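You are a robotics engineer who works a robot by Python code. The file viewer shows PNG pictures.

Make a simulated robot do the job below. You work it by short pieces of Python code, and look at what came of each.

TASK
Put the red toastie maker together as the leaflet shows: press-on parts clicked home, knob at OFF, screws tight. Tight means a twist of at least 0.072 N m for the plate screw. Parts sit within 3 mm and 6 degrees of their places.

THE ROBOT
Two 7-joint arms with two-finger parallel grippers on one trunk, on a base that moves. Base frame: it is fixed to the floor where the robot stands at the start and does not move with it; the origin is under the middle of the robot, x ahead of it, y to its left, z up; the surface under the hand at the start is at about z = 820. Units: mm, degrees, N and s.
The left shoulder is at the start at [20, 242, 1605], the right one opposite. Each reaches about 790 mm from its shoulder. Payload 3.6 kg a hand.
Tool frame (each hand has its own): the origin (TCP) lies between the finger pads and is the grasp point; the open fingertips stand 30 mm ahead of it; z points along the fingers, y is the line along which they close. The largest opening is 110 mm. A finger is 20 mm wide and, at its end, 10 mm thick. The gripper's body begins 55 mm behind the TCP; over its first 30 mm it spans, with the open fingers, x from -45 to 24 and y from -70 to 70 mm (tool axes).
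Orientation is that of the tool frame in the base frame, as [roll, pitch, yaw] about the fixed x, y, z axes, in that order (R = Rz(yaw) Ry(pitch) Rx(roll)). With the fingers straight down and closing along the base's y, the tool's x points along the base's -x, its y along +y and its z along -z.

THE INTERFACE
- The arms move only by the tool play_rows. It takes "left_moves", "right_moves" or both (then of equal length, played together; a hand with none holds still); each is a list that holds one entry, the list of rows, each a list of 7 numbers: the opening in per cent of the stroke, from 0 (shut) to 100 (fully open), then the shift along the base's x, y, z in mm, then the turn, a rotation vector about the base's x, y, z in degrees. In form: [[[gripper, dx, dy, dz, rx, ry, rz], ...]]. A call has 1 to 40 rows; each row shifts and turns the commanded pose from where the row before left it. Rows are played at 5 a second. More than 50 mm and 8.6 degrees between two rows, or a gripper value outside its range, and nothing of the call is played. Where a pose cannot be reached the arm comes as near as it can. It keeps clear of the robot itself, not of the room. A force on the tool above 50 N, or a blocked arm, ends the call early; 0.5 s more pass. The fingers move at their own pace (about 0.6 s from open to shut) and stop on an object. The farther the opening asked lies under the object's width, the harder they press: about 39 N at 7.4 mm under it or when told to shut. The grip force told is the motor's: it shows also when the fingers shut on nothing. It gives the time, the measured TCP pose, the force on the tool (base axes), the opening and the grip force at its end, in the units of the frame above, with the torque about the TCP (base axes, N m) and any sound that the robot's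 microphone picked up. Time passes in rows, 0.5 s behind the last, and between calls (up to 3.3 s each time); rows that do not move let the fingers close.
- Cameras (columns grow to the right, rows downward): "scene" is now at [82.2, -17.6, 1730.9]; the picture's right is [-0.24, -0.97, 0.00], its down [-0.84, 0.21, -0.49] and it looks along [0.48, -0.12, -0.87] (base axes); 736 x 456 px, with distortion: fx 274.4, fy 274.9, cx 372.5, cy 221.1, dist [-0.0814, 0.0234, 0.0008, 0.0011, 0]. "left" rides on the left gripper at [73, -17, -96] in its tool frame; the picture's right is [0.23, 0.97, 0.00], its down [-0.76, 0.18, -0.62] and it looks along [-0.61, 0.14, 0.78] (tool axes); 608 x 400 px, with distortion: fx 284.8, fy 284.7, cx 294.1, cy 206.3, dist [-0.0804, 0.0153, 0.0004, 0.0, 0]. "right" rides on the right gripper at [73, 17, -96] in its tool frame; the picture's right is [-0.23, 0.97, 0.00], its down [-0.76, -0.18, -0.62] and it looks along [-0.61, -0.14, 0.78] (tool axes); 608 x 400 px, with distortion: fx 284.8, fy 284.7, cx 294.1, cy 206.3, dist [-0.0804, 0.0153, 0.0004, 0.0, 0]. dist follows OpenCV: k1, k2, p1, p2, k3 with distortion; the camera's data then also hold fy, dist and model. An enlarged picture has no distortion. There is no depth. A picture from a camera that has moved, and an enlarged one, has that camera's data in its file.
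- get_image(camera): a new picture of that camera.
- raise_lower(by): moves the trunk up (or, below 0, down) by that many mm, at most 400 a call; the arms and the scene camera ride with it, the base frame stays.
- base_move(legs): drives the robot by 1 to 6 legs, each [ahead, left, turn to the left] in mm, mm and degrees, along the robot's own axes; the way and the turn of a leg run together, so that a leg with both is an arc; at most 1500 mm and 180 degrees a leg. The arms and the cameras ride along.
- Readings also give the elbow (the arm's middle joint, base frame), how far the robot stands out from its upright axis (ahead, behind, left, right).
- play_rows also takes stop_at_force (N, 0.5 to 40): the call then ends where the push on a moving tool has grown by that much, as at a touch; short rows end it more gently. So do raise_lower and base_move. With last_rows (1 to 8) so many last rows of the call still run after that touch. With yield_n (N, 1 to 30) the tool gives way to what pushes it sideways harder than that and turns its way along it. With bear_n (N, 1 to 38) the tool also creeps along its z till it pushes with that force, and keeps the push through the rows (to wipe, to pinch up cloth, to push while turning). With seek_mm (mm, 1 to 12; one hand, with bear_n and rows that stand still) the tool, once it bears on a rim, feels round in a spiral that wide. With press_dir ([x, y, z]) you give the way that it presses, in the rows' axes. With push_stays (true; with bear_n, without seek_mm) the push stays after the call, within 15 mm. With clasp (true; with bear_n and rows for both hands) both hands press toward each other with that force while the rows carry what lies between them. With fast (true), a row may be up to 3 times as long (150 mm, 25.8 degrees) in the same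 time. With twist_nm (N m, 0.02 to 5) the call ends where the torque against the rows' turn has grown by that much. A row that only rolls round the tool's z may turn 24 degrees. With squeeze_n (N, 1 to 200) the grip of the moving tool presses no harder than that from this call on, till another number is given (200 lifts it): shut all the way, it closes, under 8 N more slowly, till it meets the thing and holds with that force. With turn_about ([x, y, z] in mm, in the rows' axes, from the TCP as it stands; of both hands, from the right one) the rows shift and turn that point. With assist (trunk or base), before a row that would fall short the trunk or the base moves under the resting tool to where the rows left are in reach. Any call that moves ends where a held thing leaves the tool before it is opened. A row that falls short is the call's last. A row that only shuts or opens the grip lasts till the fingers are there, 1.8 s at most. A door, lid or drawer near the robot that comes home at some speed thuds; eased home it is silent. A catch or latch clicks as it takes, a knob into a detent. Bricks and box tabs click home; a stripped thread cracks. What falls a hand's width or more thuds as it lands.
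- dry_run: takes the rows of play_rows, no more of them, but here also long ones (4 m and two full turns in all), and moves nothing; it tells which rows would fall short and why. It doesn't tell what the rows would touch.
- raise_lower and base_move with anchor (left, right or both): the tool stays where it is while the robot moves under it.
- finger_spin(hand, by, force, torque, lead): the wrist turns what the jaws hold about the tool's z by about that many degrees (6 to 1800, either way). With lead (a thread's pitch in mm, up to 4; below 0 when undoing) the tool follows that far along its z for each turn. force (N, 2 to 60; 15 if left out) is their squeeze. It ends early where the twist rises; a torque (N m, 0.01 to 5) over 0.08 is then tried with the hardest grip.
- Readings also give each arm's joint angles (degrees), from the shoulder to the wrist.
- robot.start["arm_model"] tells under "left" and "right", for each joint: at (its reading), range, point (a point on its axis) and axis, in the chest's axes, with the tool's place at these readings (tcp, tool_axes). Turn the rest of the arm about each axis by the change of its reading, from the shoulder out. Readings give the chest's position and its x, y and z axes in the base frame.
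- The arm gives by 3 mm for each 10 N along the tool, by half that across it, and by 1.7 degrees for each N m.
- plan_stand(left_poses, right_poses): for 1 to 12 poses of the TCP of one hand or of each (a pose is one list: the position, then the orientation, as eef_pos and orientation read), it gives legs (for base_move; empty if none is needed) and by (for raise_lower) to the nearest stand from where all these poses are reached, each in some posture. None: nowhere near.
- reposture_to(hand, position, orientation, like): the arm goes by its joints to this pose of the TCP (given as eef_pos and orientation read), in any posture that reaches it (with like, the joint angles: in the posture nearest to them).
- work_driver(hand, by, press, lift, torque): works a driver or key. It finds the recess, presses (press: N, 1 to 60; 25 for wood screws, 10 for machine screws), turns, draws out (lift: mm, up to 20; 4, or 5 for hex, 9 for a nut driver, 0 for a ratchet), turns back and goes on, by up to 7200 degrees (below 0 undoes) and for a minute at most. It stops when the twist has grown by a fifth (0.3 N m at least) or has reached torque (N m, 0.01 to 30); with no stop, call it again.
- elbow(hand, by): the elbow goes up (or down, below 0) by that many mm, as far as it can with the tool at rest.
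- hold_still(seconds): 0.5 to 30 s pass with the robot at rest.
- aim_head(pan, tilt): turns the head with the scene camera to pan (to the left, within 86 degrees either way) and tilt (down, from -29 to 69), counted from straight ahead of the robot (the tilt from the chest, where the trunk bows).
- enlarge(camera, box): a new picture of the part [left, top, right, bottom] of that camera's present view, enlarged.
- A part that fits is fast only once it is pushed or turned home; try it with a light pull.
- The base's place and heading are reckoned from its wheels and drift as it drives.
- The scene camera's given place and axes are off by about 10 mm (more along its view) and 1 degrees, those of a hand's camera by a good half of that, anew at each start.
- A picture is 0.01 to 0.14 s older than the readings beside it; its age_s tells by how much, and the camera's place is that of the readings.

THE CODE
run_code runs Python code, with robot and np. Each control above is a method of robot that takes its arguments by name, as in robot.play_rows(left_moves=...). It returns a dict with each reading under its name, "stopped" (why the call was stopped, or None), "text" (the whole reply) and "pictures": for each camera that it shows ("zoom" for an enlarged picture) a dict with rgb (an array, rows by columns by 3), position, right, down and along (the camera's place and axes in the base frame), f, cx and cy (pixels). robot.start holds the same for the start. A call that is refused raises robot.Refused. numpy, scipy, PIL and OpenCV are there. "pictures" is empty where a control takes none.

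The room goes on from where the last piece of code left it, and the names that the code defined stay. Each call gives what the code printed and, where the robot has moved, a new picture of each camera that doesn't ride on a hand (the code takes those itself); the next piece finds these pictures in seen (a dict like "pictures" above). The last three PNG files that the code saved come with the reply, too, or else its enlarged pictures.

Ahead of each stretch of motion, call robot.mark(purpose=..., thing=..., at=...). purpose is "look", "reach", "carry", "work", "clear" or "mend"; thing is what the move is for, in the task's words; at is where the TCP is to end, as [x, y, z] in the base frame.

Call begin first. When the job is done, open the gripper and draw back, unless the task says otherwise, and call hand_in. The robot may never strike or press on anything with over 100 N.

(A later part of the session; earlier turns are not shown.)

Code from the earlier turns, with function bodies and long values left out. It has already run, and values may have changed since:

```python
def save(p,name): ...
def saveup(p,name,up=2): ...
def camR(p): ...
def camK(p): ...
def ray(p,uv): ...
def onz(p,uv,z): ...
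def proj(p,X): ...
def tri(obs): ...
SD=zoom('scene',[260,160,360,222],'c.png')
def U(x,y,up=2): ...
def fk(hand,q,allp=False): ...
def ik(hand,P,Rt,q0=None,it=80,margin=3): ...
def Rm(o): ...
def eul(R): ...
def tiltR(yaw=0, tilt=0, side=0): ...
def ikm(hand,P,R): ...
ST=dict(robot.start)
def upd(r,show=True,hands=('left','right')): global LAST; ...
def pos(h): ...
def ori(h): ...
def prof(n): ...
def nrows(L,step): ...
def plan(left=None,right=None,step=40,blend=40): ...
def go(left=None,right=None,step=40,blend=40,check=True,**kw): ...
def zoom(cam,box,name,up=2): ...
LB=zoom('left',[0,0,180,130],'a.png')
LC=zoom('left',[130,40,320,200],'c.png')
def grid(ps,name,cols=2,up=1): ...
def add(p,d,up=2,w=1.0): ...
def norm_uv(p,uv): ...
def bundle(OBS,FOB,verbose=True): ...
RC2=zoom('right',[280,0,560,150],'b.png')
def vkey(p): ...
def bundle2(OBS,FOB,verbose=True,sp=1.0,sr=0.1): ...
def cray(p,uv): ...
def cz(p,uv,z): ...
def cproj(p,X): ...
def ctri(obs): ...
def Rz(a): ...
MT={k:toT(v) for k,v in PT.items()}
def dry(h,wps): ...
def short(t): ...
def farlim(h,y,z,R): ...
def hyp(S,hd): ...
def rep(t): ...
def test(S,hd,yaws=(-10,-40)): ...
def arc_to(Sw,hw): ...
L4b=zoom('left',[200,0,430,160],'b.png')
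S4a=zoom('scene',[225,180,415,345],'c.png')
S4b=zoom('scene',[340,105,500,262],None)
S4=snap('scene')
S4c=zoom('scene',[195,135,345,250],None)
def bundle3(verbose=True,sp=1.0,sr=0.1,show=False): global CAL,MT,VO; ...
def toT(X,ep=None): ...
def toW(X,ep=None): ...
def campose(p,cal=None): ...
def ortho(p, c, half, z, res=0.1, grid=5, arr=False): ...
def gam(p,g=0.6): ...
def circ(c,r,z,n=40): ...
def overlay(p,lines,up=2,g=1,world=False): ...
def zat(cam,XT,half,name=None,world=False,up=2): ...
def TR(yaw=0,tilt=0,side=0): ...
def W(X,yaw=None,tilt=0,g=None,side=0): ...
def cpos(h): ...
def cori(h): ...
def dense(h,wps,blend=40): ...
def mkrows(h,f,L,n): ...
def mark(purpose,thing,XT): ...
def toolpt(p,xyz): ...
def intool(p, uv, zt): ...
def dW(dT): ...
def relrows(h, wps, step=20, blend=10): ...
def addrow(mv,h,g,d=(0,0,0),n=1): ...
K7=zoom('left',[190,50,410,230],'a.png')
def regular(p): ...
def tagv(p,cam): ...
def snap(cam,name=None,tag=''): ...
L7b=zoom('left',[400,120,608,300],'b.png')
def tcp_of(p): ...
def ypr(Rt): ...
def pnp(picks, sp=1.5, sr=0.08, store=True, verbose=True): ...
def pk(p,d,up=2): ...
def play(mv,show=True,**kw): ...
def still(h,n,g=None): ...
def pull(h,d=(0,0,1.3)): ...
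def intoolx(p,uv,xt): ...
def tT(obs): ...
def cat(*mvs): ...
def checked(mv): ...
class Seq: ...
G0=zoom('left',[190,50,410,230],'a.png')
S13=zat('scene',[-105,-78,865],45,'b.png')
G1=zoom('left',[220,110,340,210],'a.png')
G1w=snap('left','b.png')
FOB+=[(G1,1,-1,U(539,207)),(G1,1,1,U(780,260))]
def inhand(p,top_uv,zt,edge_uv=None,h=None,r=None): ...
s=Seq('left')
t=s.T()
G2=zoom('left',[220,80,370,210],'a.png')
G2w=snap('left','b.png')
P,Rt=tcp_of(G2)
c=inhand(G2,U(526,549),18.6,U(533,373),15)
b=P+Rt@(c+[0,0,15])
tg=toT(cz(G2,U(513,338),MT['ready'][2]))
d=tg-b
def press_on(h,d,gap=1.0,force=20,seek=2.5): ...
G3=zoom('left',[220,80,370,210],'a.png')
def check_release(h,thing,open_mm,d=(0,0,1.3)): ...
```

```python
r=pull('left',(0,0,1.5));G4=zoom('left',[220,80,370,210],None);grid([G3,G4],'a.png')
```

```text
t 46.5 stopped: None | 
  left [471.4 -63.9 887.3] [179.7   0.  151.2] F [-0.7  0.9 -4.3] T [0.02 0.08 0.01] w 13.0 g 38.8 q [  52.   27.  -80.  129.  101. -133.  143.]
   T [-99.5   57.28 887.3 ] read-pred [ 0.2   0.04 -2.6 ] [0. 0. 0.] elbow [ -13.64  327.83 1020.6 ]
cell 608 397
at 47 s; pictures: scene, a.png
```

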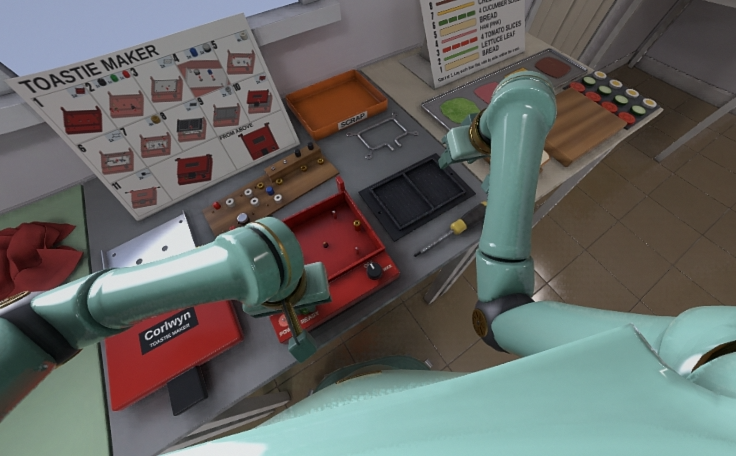

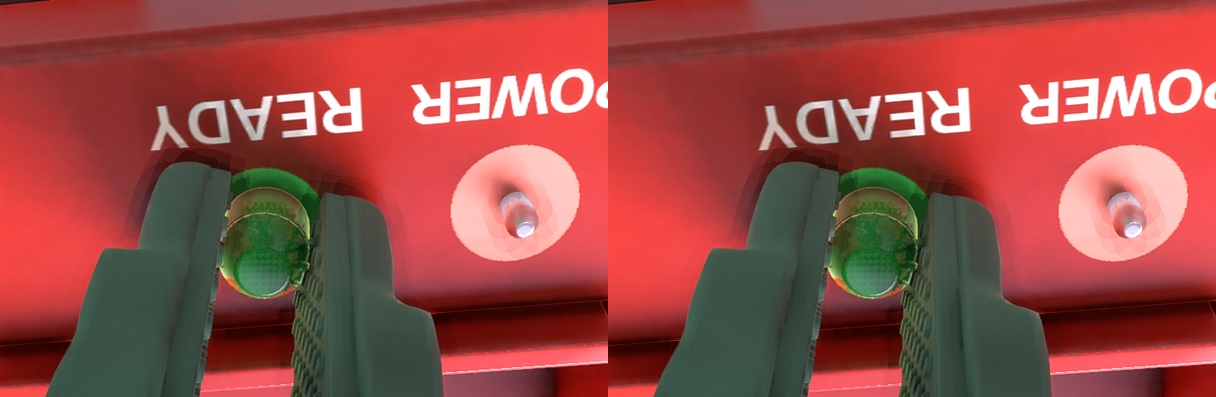

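```python
def check_release(h,thing,open_mm,d=(0,0,2.3)):
    r=pull(h,d);u=np.array(d)/np.linalg.norm(d);F=np.array(r[h+'_force'])@dW(u)
    if F>-1.2: raise Exception('does not hold: %.1f'%F)
    mark('clear',thing,toT(cpos(h))+[0,0,25]);Seq(h).grip(open_mm).run(check=False,show=False)
mark('clear','green lamp',toT(cpos('left'))+[0,0,25]);Seq('left').grip(20).run(check=False,show=False)
mark('reach','red lamp',[219.3,143,858.5])
s=Seq('left');t=s.T();s.path([W(t+[0,0,42],-18,g=21),W([130,125,938],-50,g=22),W([219.3,143,922],-65,g=22),W([219.3,143,876],-65)],blend=28).run()
H0=zoom('left',[190,50,410,230],'a.png')
print(dry('left',[W([0,110,935],-25)[:2],W([-101,98.4,925],-18)[:2],W([-101,98.4,915],-18)[:2],W([-101,98.4,882],-18)[:2]]))
```

```text
rows 1
rows 14
t 50.7 stopped: None | 
  left [801.1 -39.4 873.6] [-179.9    0.2  104.3] F [0.7 0.7 0.3] T [-0.03  0.02 -0.01] w 21.6 g 0.0 q [  52.   24.  -38.   73.   86. -125.   21.]
   T [219.92 142.57 873.6 ] read-pred [ 0.62 -0.43 -2.4 ] [-0.22  0.05 -0.  ] elbow [  -8.83  322.32 1034.9 ]
every row is in reach
at 51 s; pictures: scene, a.png
```

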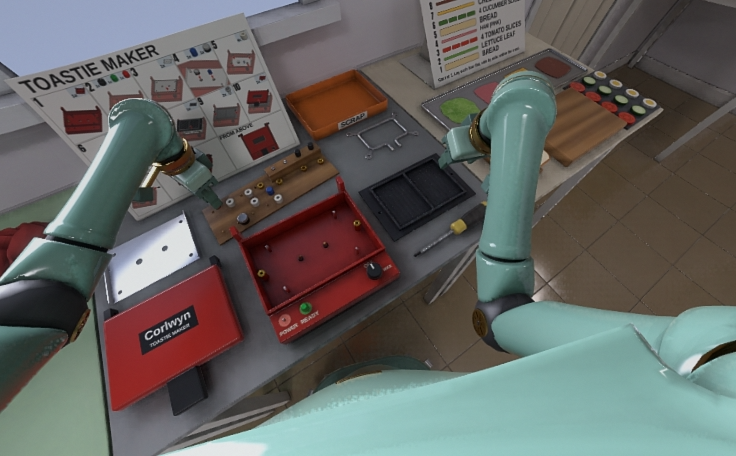

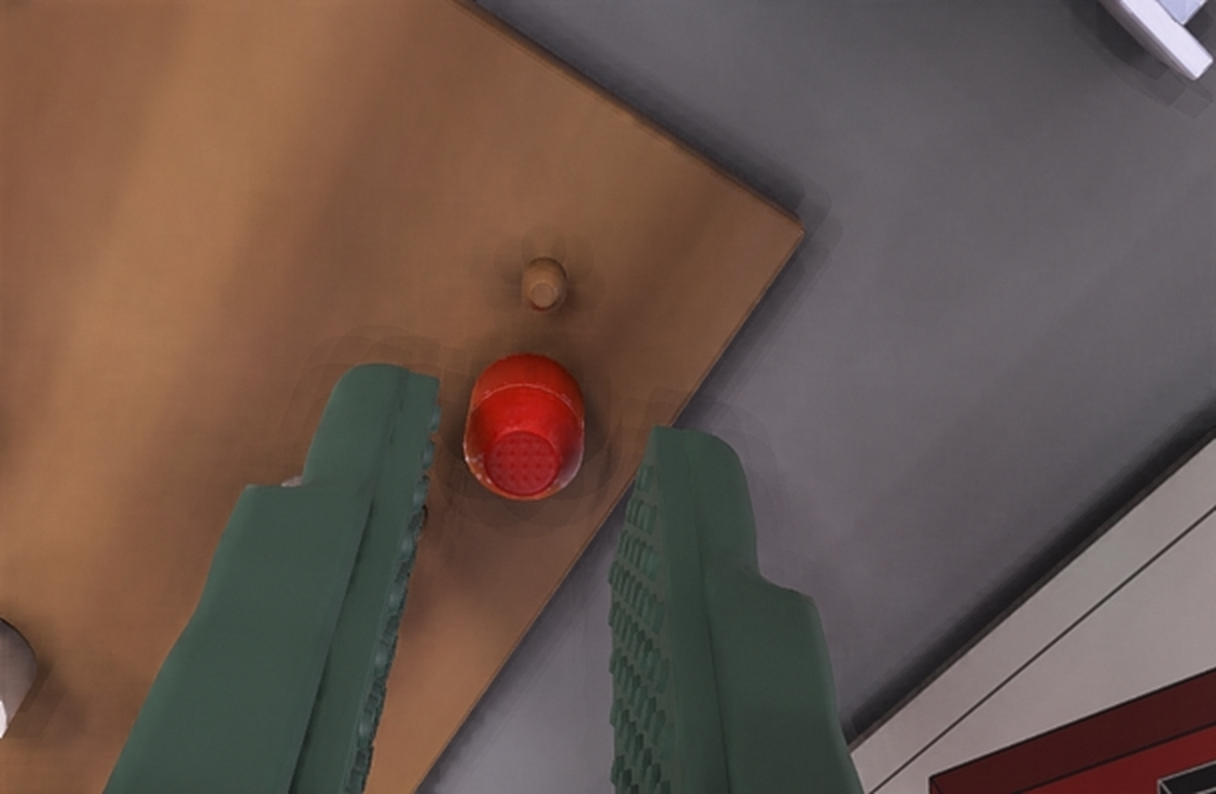

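```python
def pick_down(p,uv,ztop,zgrip,gain=0.8):
    h=p['cam'];P=toT(p['P']);X=toT(cz(p,uv,ztop));d=(X-P)*gain;d[2]=zgrip-P[2];print('part',X,'tcp',P,'d',d)
    s=Seq(h);t=s.T();s.path([W(t+d*[1,1,0.3]),W(t+d)],step=10,blend=3).grip(0).run()
pick_down(H0,U(521,462),840.5,859)
H1=zoom('left',[220,110,340,210],'a.png');print(toT(H1['P']))
assert 12<ST['left_gripper_width']<14.5
mark('carry','red lamp',[-100.8,98.4,887])
s=Seq('left');t=s.T();s.path([W(t+[0,0,76]),W([30,110,940],-25),W([-101.3,97.5,928],-18),W([-101.3,97.5,917],-18)],blend=35).run()
H2=zoom('left',[220,80,370,210],'b.png');H2w=snap('left')
```

```text
part [217.68 141.83 840.5 ] tcp [219.27 141.83 873.06] d [ -1.27   0.01 -14.06]
rows 3
t 52.1 stopped: None | 
  left [800.2 -36.8 860.1] [-179.9    0.2  104.3] F [ 0.2 -0.6 -0.3] T [-0.02 -0.01  0.  ] w 13.0 g 38.8 q [  51.   24.  -38.   72.   84. -122.   19.]
   T [218.55 144.95 860.1 ] read-pred [ 0.52  1.95 -1.84] [-0.22  0.05 -0.  ] elbow [  -9.43  321.19 1028.9 ]
[218.47 144.19 859.83]
rows 15
t 55.5 stopped: None | 
  left [476.2 -23.8 917. ] [-179.9   -0.1  150.9] F [ 0.3  0.6 -0.3] T [0.02 0.02 0.  ] w 12.9 g 38.8 q [  54.   34.  -78.  139.  107. -136.  146.]
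   T [-102.23   97.58  917.  ] read-pred [-0.93  0.08  0.  ] [-0.04  0.14 -0.4 ] elbow [  -9.57  363.4  1040.2 ]
at 56 s; pictures: scene, a.png, b.png
```

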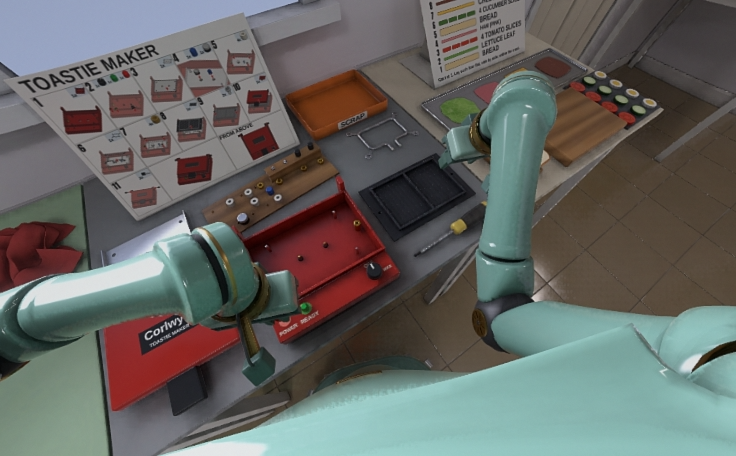

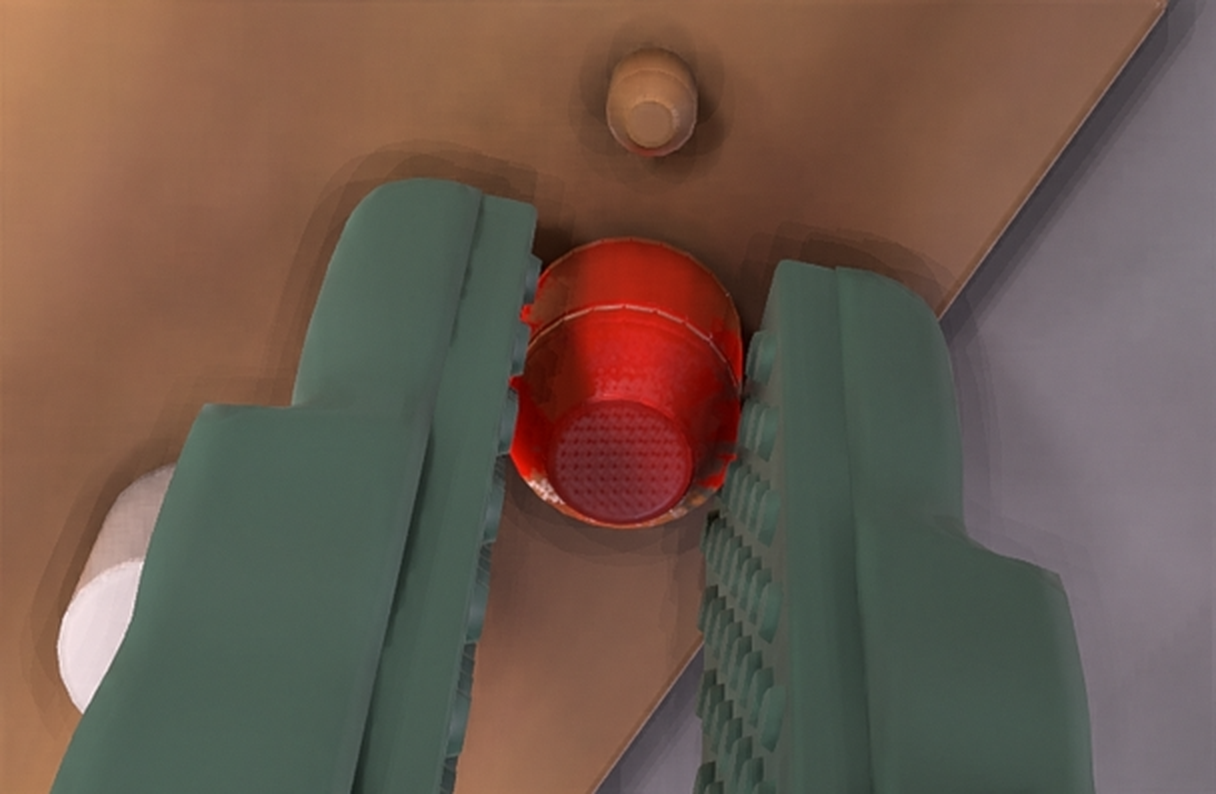

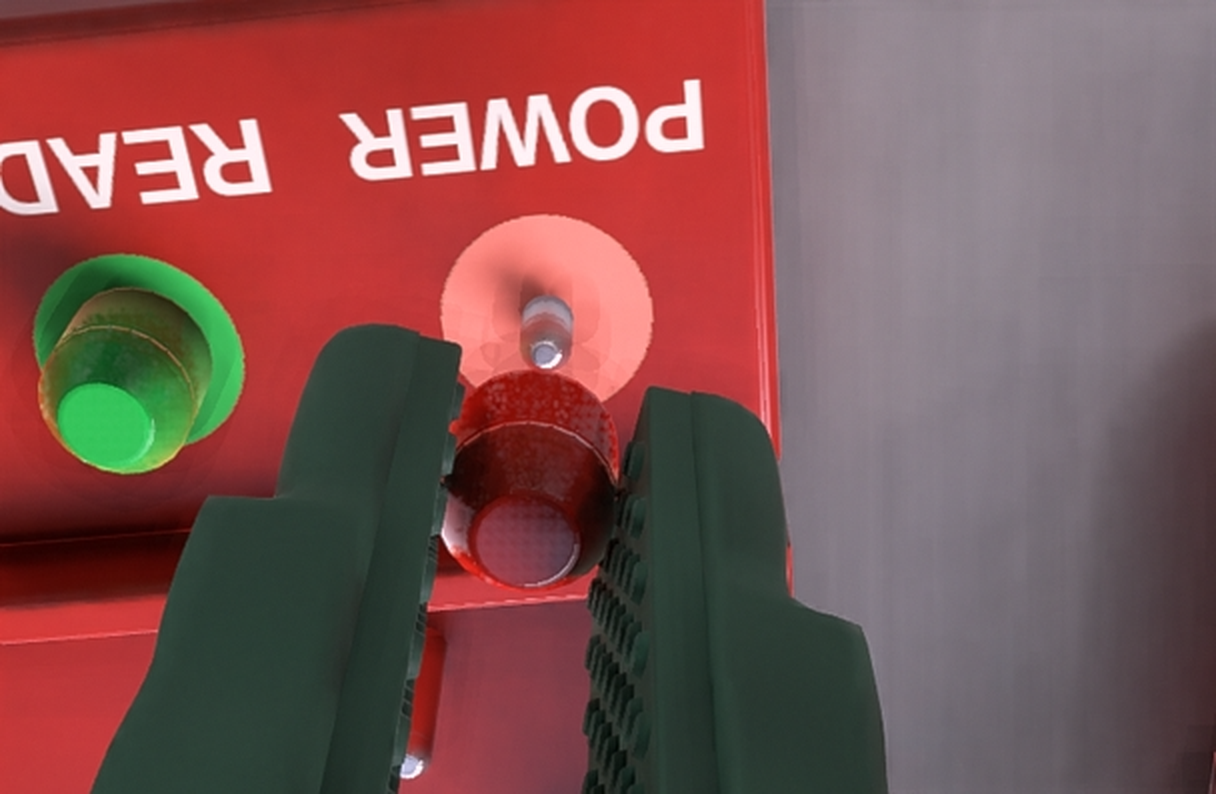

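```python
pnp(pk(H2,dict(power=(545,355),postFL=(411,768)))+[(H2,np.r_[MT['ready'][:2],868],U(105,428))],sp=0.8)
P,Rt=tcp_of(H2);c=inhand(H2,U(526,542),19.2,U(533,370),15);b=P+Rt@(c+[0,0,15])
tg=toT(cz(H2,U(545,355),861.4));print('tcp',P,ypr(Rt),'cmd',toT(cpos('left')),'part',b,'pin',tg,MT['power'])
d=tg-b;print(d)
mark('work','red lamp',toT(cpos('left'))+[d[0],d[1],d[2]-8])
r=press_on('left',d)
H3=zoom('left',[220,80,370,210],'a.png');print(toT(H3['P']))
assert 'snap' in r['text']
check_release('left','red lamp',20)
```

```text
pnp [ 0.02  0.01 -0.06  0.52  0.45 -1.16] res [ 1.4  1.9 -5.  -0.9  0.3 -0.3]
top [ 0.32 -0.02 19.2 ] bottom edge dist 6.94
tcp [-101.79   98.13  915.81] [-18.38  -0.13  -0.1 ] cmd [-101.3   97.5  917. ] part [-102.18   98.16  881.61] pin [-101.16   98.21  861.4 ] [-100.75   98.36  861.2 ]
[  1.02   0.05 -20.21]
rows 4
t 56.8 stopped: None | 
  left [479.7 -24.  897. ] [-180.     0.   151.3] F [ 0.5 -0.2  0.5] T [-0.06  0.02 -0.01] w 12.9 g 38.6 q [  50.   34.  -77.  137.  102. -134.  142.]
   T [-98.76  98.03 897.  ] read-pred [ 1.52  0.48 -0.79] [-0.  0. -0.] elbow [ -22.56  370.21 1030.  ]
t 59.5 stopped: stopped in row 5 (left hand): it sank and bears again, or is held from two sides; the commanded pose is now the measured one | the left tool went since the first touch: [-0.6, 0.4, -0.8] / heard: snap
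  left [477.4 -23.1 888. ] [-179.9    0.1  151.4] F [-0.7  1.1  1.1] T [0.03 0.04 0.02] w 12.9 g 38.7 q [  48.   34.  -77.  136.   99. -133.  140.]
   T [-101.18   98.49  888.  ] read-pred [-0.9   0.94 -9.79] [-0.14 -0.04  0.1 ] elbow [ -31.27  371.61 1019.2 ]
[-100.16   97.94  887.87]
t 60.3 stopped: None | 
  left [477.2 -23.3 888.5] [-180.     0.   151.4] F [-0.6  2.1 -2.9] T [0.08 0.01 0.06] w 12.9 g 39.2 q [  48.   34.  -77.  136.   99. -133.  141.]
   T [-101.34   98.25  888.5 ] read-pred [-0.16 -0.23 -1.8 ] [0.14 0.04 0.  ] elbow [ -27.39  375.3  1023.1 ]
rows 1
at 62 s; pictures: scene, a.png
```

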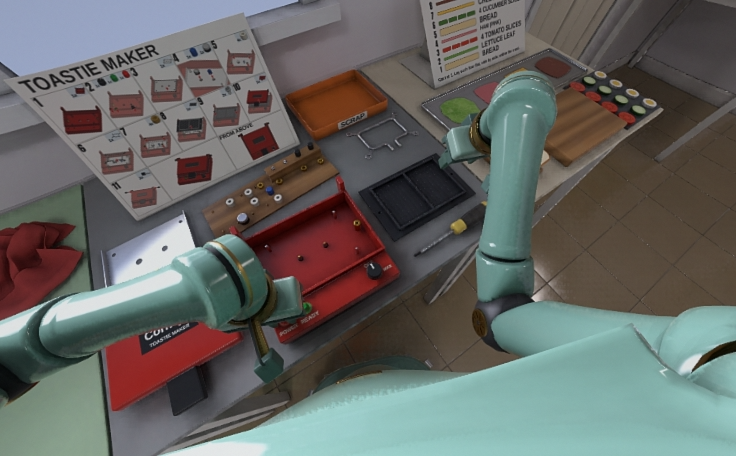

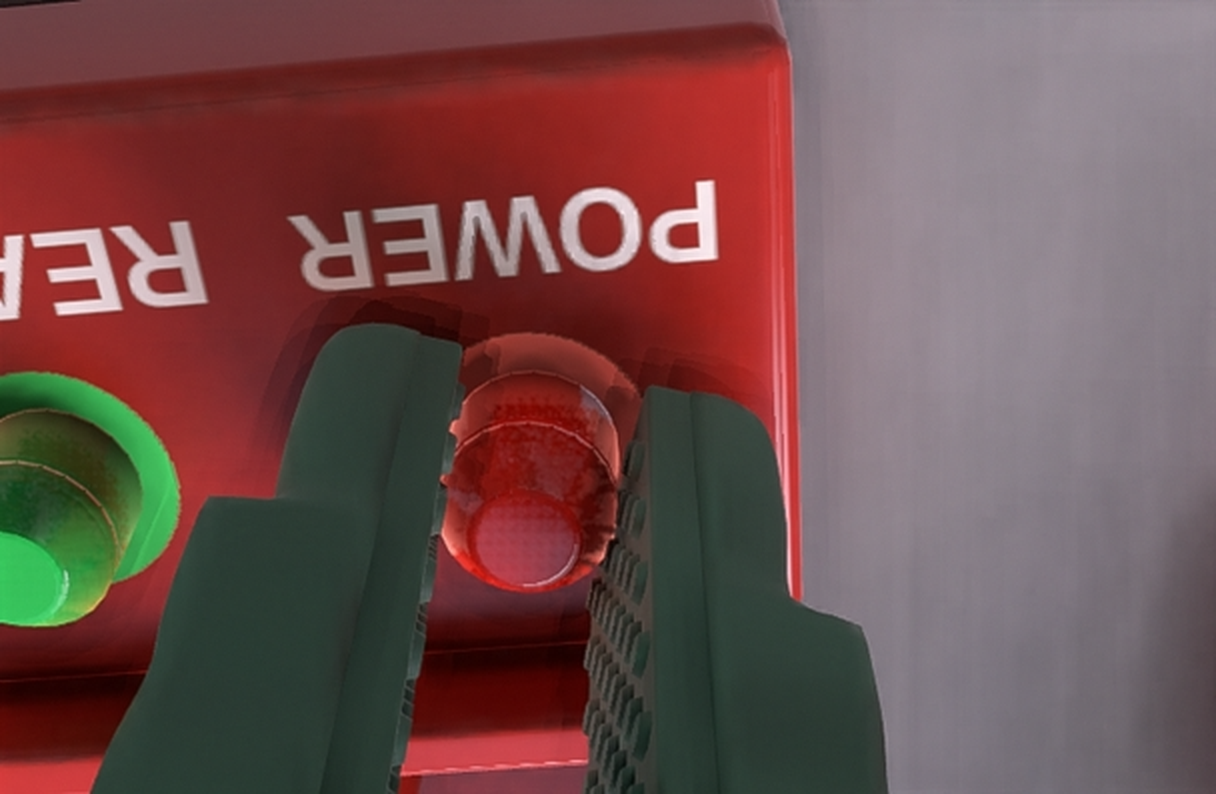

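```python
for p in (S4,S4a,S4b,S4c): p['ep']=1
print('flange R top ends',tT([(G1w,U(808,534)),(L4b,U(951,700)),(SD,U(903,260)),(LC,U(296,497))]),tT([(G1w,U(856,69)),(SD,U(897,641)),(LC,U(264,234)),(LB,U(1001,541))]))
print('flange L top ends',tT([(SD,U(261,305)),(LC,U(752,625))]),tT([(SD,U(217,690)),(LC,U(834,426))]))
print('sheet corners',toT(cz(G1w,U(836,63),820.5)),toT(cz(SD,U(906,664),820.5),0),toT(cz(SD,U(232,714),820.5),0))
grid([ortho(G1w,[180,245],[75,45],822,0.2,10),ortho(G1w,[180,245],[75,45],834,0.2,10),ortho(SD,[180,305],[75,100],822,0.2,10)],'a.png',3)
grid([ortho(S4a,[-10,0],[130,135],861,0.25,10)],'b.png',1)
print('wall top corners',tT([(K7,U(453,712)),(S13,U(948,52)),(G2w,U(48,382))]),tT([(G2,U(1177,505)),(S4a,U(447,716))]),'inner',tT([(K7,U(479,697)),(S13,U(884,40))]))
print('floor: post foot',tT([(S4a,U(831,210)),(RC2,U(289,474)),(L7b,U(231,549))]),tT([(S4a,U(480,388)),(RC2,U(824,429)),(L7b,U(1060,175))]))
print('socket top',tT([(RC2,U(522,305)),(L7b,U(360,314)),(S4a,U(780,353))]))
```

```text
flange R top ends (array([244.91, 215.62, 834.58]), array([0.17, 0.26, 0.74, 0.55])) (array([115.2 , 211.22, 832.48]), array([0.01, 1.01, 0.3 , 0.39]))
flange L top ends (array([240.5 , 396.39, 831.13]), array([0.77, 0.18])) (array([109.98, 391.87, 832.41]), array([0.34, 0.06]))
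sheet corners [115.53 211.63 820.5 ] [116.76 210.7  820.5 ] [110.15 391.97 820.5 ]
cell 1001 751
cell 1081 1041
wall top corners (array([ -79.  , -120.29,  862.4 ]), array([0.22, 1.22, 0.45])) (array([-64.92, 127.21, 839.74]), array([0.36, 2.55])) inner (array([ -76.6 , -116.89,  859.75]), array([0.52, 4.11]))
floor: post foot (array([ 48.57, -74.84, 828.1 ]), array([0.54, 0.56, 0.4 ])) (array([ 47.26,  74.47, 830.23]), array([0.26, 0.53, 0.28]))
socket top (array([ -0.1 , -27.99, 832.81]), array([0.21, 0.13, 0.24]))
at 62 s; pictures: b.png
```

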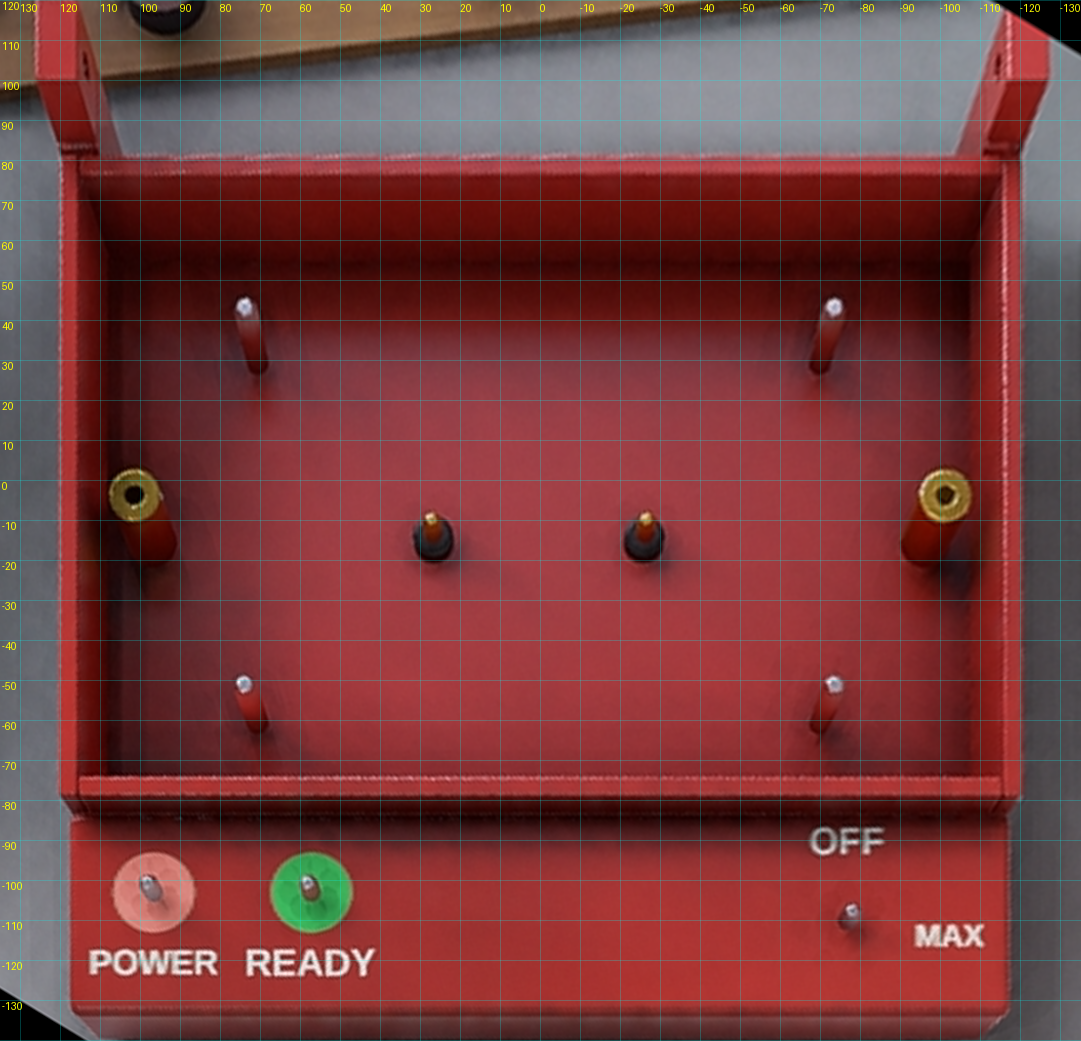

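```python
mark('reach','reflector',[151.6,393.4,854])
s=Seq('left');t=s.T();s.path([W(t+[0,0,40],-18,g=20),W([100,340,925],0,g=16),W([151.6,393.4,912],2,g=15),W([151.6,393.4,872],2)],blend=25).run()
F0=zoom('left',[190,50,410,230],'a.png');F0w=snap('left','b.png')
S14=zat('scene',[-30,0,850],120,'c.png')
```

```text
rows 15
t 65.3 stopped: None | 
  left [780.6 217.4 872.2] [-179.8    0.2  171.4] F [0.1 0.7 0.6] T [ 0.01 -0.01  0.  ] w 15.3 g 0.1 q [ 35.  71. -42.  95. 100. -95.  67.]
   T [152.1 391.1 872.2] read-pred [ 0.5 -2.3  0.2] [-0.23 -0.17  0.1 ] elbow [ -89.82  535.5  1126.  ]
at 65 s; pictures: scene, a.png, b.png, c.png
```

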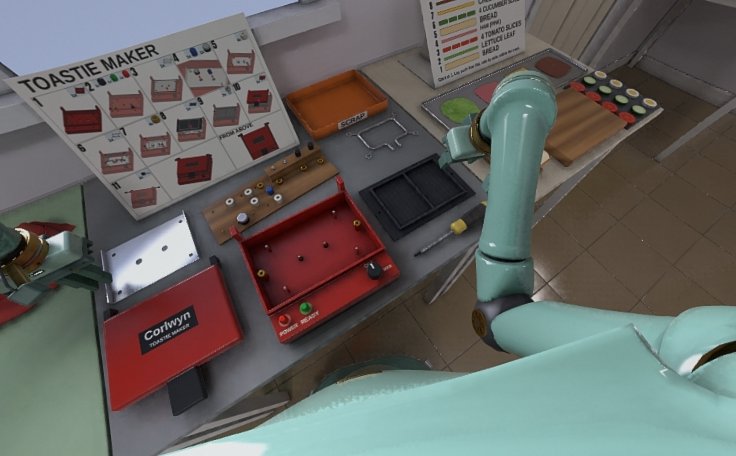

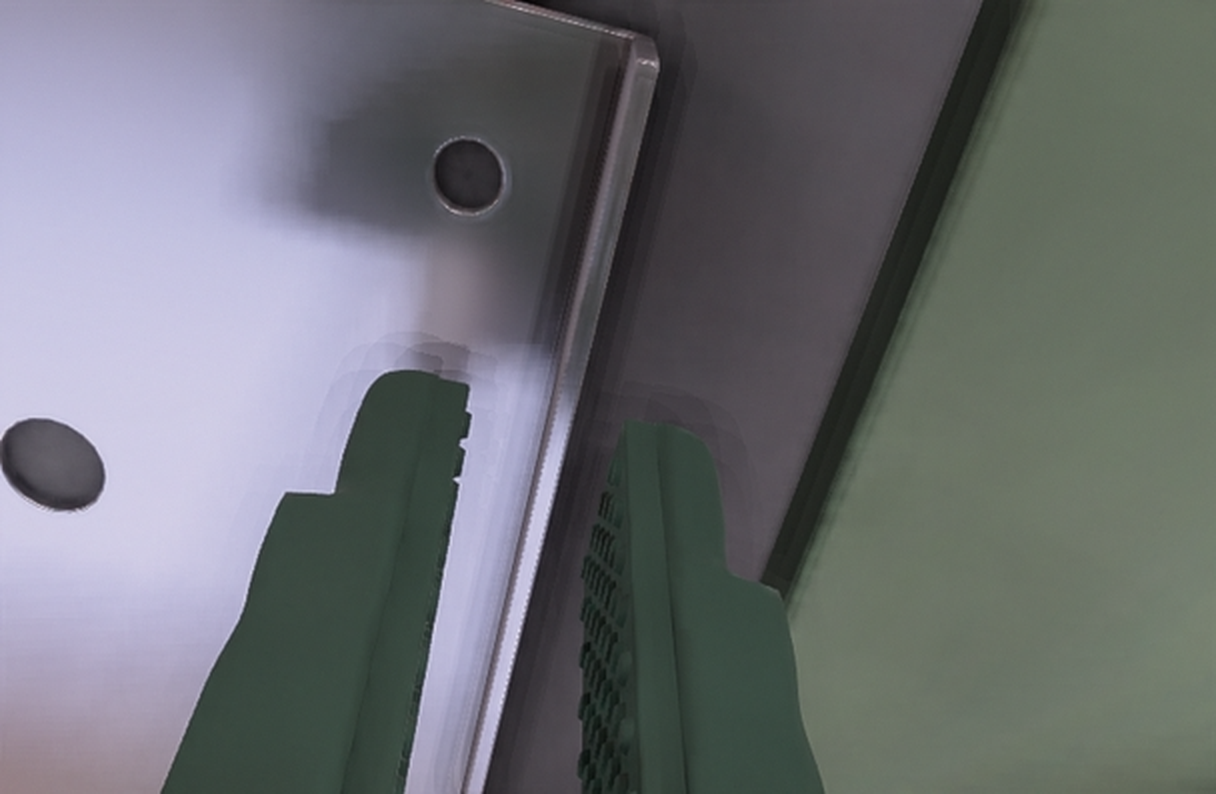

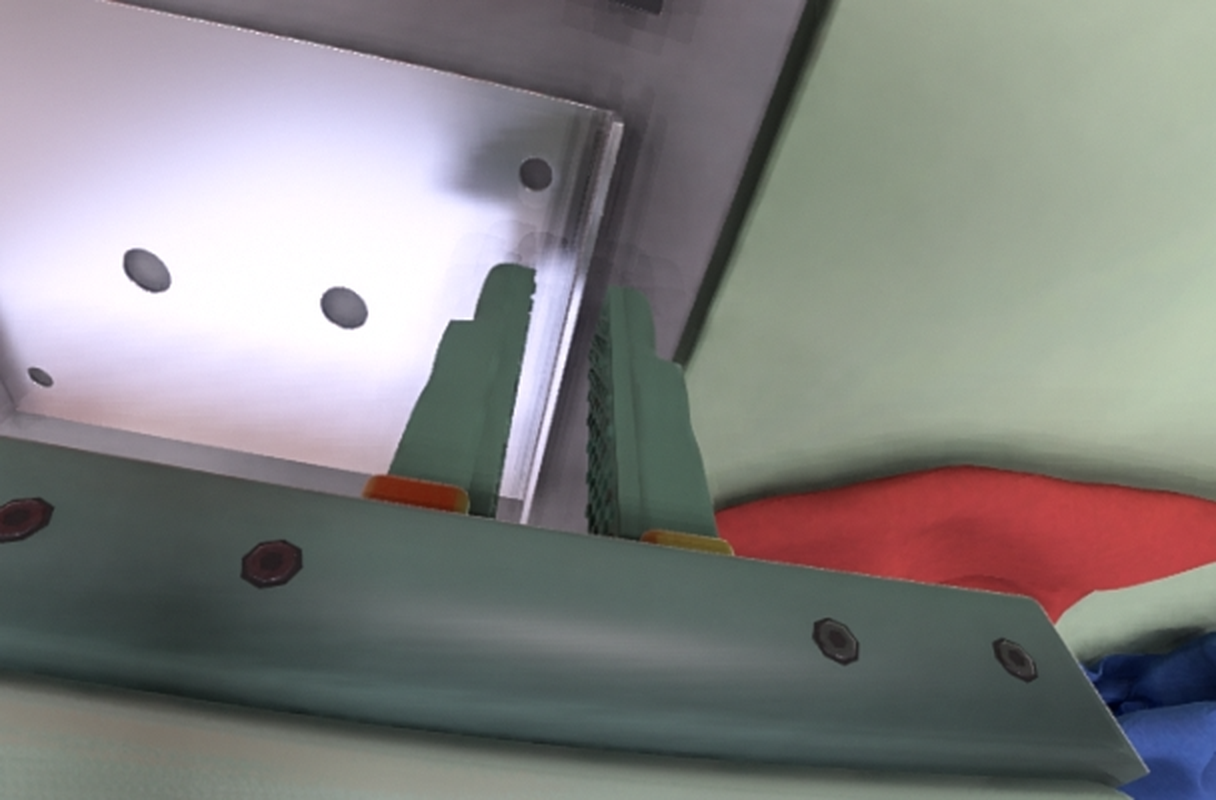

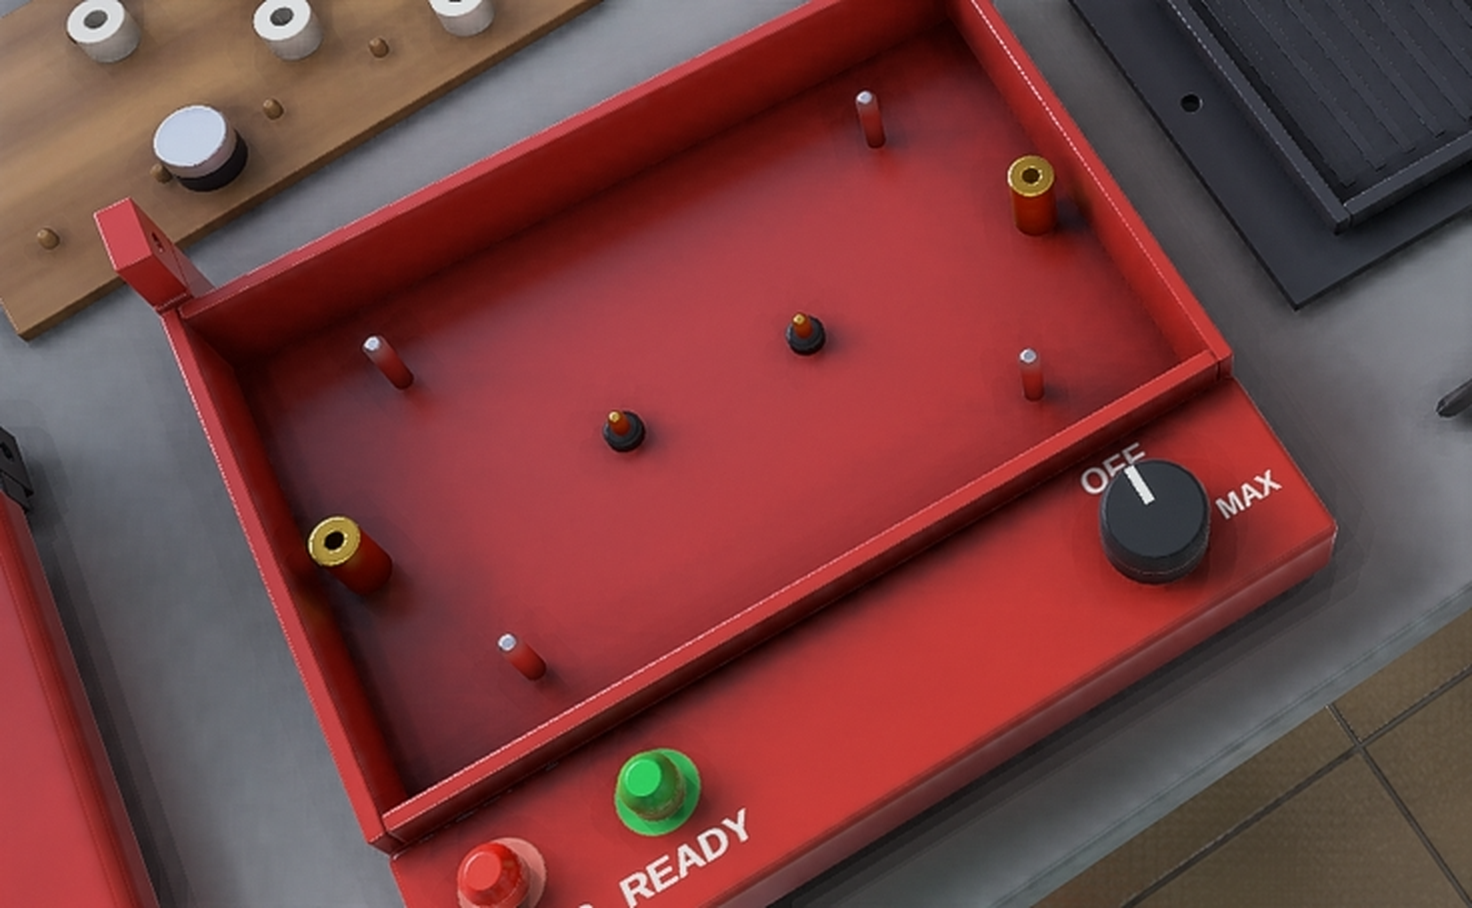

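```python
add(F0,dict(rFL=(469,175),rcL=(52,464)));add(F0w,dict(rcR=(147,270),rBR=(40,377)),2,0.6)
add(S14,dict(postBL=(372,344),postBR=(865,98),postFL=(507,642),postFR=(1028,356),bossL=(334,540),bossR=(1031,176),pinL=(615,416),pinR=(798,319),plholeL=(1190,102),w3=(281,17),thermo=(191,139)))
bundle3(sp=0.7,sr=0.08)
print({k:MT[k].round(1) for k in MT if k[0]=='r' or k[:3] in('pos','pin','bos')})
P,Rt=tcp_of(F0);print(P,ypr(Rt))
a=toT(cz(F0,U(647,64),833));b=toT(cz(F0,U(478,790),833));print(a,b,np.degrees(np.arctan2(*(b-a)[[1,0]])))
vf=np.interp(P[0],[a[0],b[0]],[a[1],b[1]]);print('flange v',vf)
print('hole dia',np.linalg.norm(cz(F0,U(433,172),822)-cz(F0,U(505,178),822)))
```

```text
{'left': array([ 0.15, -0.53, -0.12,  7.15,  3.8 ,  8.28]), 'right': array([-0.02,  0.17, -0.05, -8.64,  1.95, -2.42]), 'scene': array([ 0.02, -0.53, -0.19, -1.04, -7.74, 15.08])} [ 9.88 29.91  0.95] {0: array([ 560.69, -137.38,  -10.57]), 1: array([ 558.57, -138.65,  -10.71])}
rms mrad 0.5259645012130469
  off left 0 lugL_BL [3.61 0.94]
  off right 0 lugL_BL [-3.89  0.02]
  off right 0 bossL [3.95 0.13]
  off right 0 p2 [-0.07 -6.03]
  off left 0 lugL_BL [4.   1.36]
  off left 1 bossL [-3.99  1.71]
left [745.34 -21.44 875.68] [-0.02  0.03  0.1   0.07  0.05 -0.14]
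left [471.68 -60.49 915.86] [ 0.13 -0.07 -0.17  0.28  0.08  0.35]
left [780.92 217.58 871.35] [-0.01  0.01 -0.01 -0.07 -0.15  0.1 ]
scene None [ 0.02 -0.02 -0.04 -0.75 -0.02  0.17]
{'bossL': array([ -0.2, 102.9, 853.8]), 'bossR': array([  -0.4, -103. ,  853.9]), 'pinL': array([  0.3,  28.2, 840.9]), 'pinR': array([  0.5, -27.8, 840.5]), 'postBL': array([ 48. ,  74.9, 852.9]), 'postBR': array([ 48., -75., 853.]), 'postFL': array([-48. ,  75.1, 852.8]), 'postFR': array([-48. , -75. , 853.3]), 'rBL': array([223.3, 380.2, 822.1]), 'rBR': array([228.2, 230.7, 822.5]), 'rFL': array([127.3, 377.1, 822.4]), 'rFR': array([132.5, 227.4, 822.3]), 'rcL': array([177.1, 331.7, 821.9]), 'rcR': array([178.7, 276. , 822.2]), 'ready': array([-100.9,   58.1,  861.5]), 'red': array([219.2, 143. , 840. ])}
[152.22 391.15 871.45] [ 2.06  0.21 -0.23]
[109.51 392.09 833.  ] [208.8  396.12 833.  ] 2.3234435834669345
flange v 393.82134100099506
hole dia 8.029733964270184
at 65 s; pictures: none, as the robot has not moved
```

```python
d=np.array([-0.5,2.2,854.5-871.45])
s=Seq('left');t=s.T();s.path([W(t+d*[1,1,0.3]),W(t+d)],step=10,blend=3).grip(0).run()
F1=snap('left')
mark('carry','reflector',[-24,90.4,864])
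s=Seq('left');t=s.T();s.path([W(t+[0,0,75])],step=25).run()
F2=snap('left','b.png');saveup(F1,'a.png');S15=zat('scene',[178,304,890],110,'c.png')
```

```text
rows 3
t 66.6 stopped: None | 
  left [782.  221.6 853.6] [-179.7    0.   171.1] F [-0.6  1.1 -0.1] T [-0.01 -0.08 -0.03] w 1.9 g 38.6 q [ 34.  70. -43.  93.  98. -92.  64.]
   T [152.57 395.5  853.6 ] read-pred [ 1.59 -0.12 -1.45] [-0.3   0.05 -0.2 ] elbow [ -91.86  534.18 1118.7 ]
rows 5
t 67.9 stopped: None | 
  left [779.7 221.7 928.5] [180.    0.1 171.3] F [-0.6 -1.2 -2.2] T [ 0.16  0.05 -0.05] w 1.9 g 39.0 q [  40.   76.  -41.  100.  109. -102.   71.]
   T [150.3  395.17 928.5 ] read-pred [-0.69 -0.45 -1.55] [-0.02 -0.1  -0.  ] elbow [ -91.64  544.3  1153.9 ]
at 68 s; pictures: scene, b.png, a.png, c.png
```

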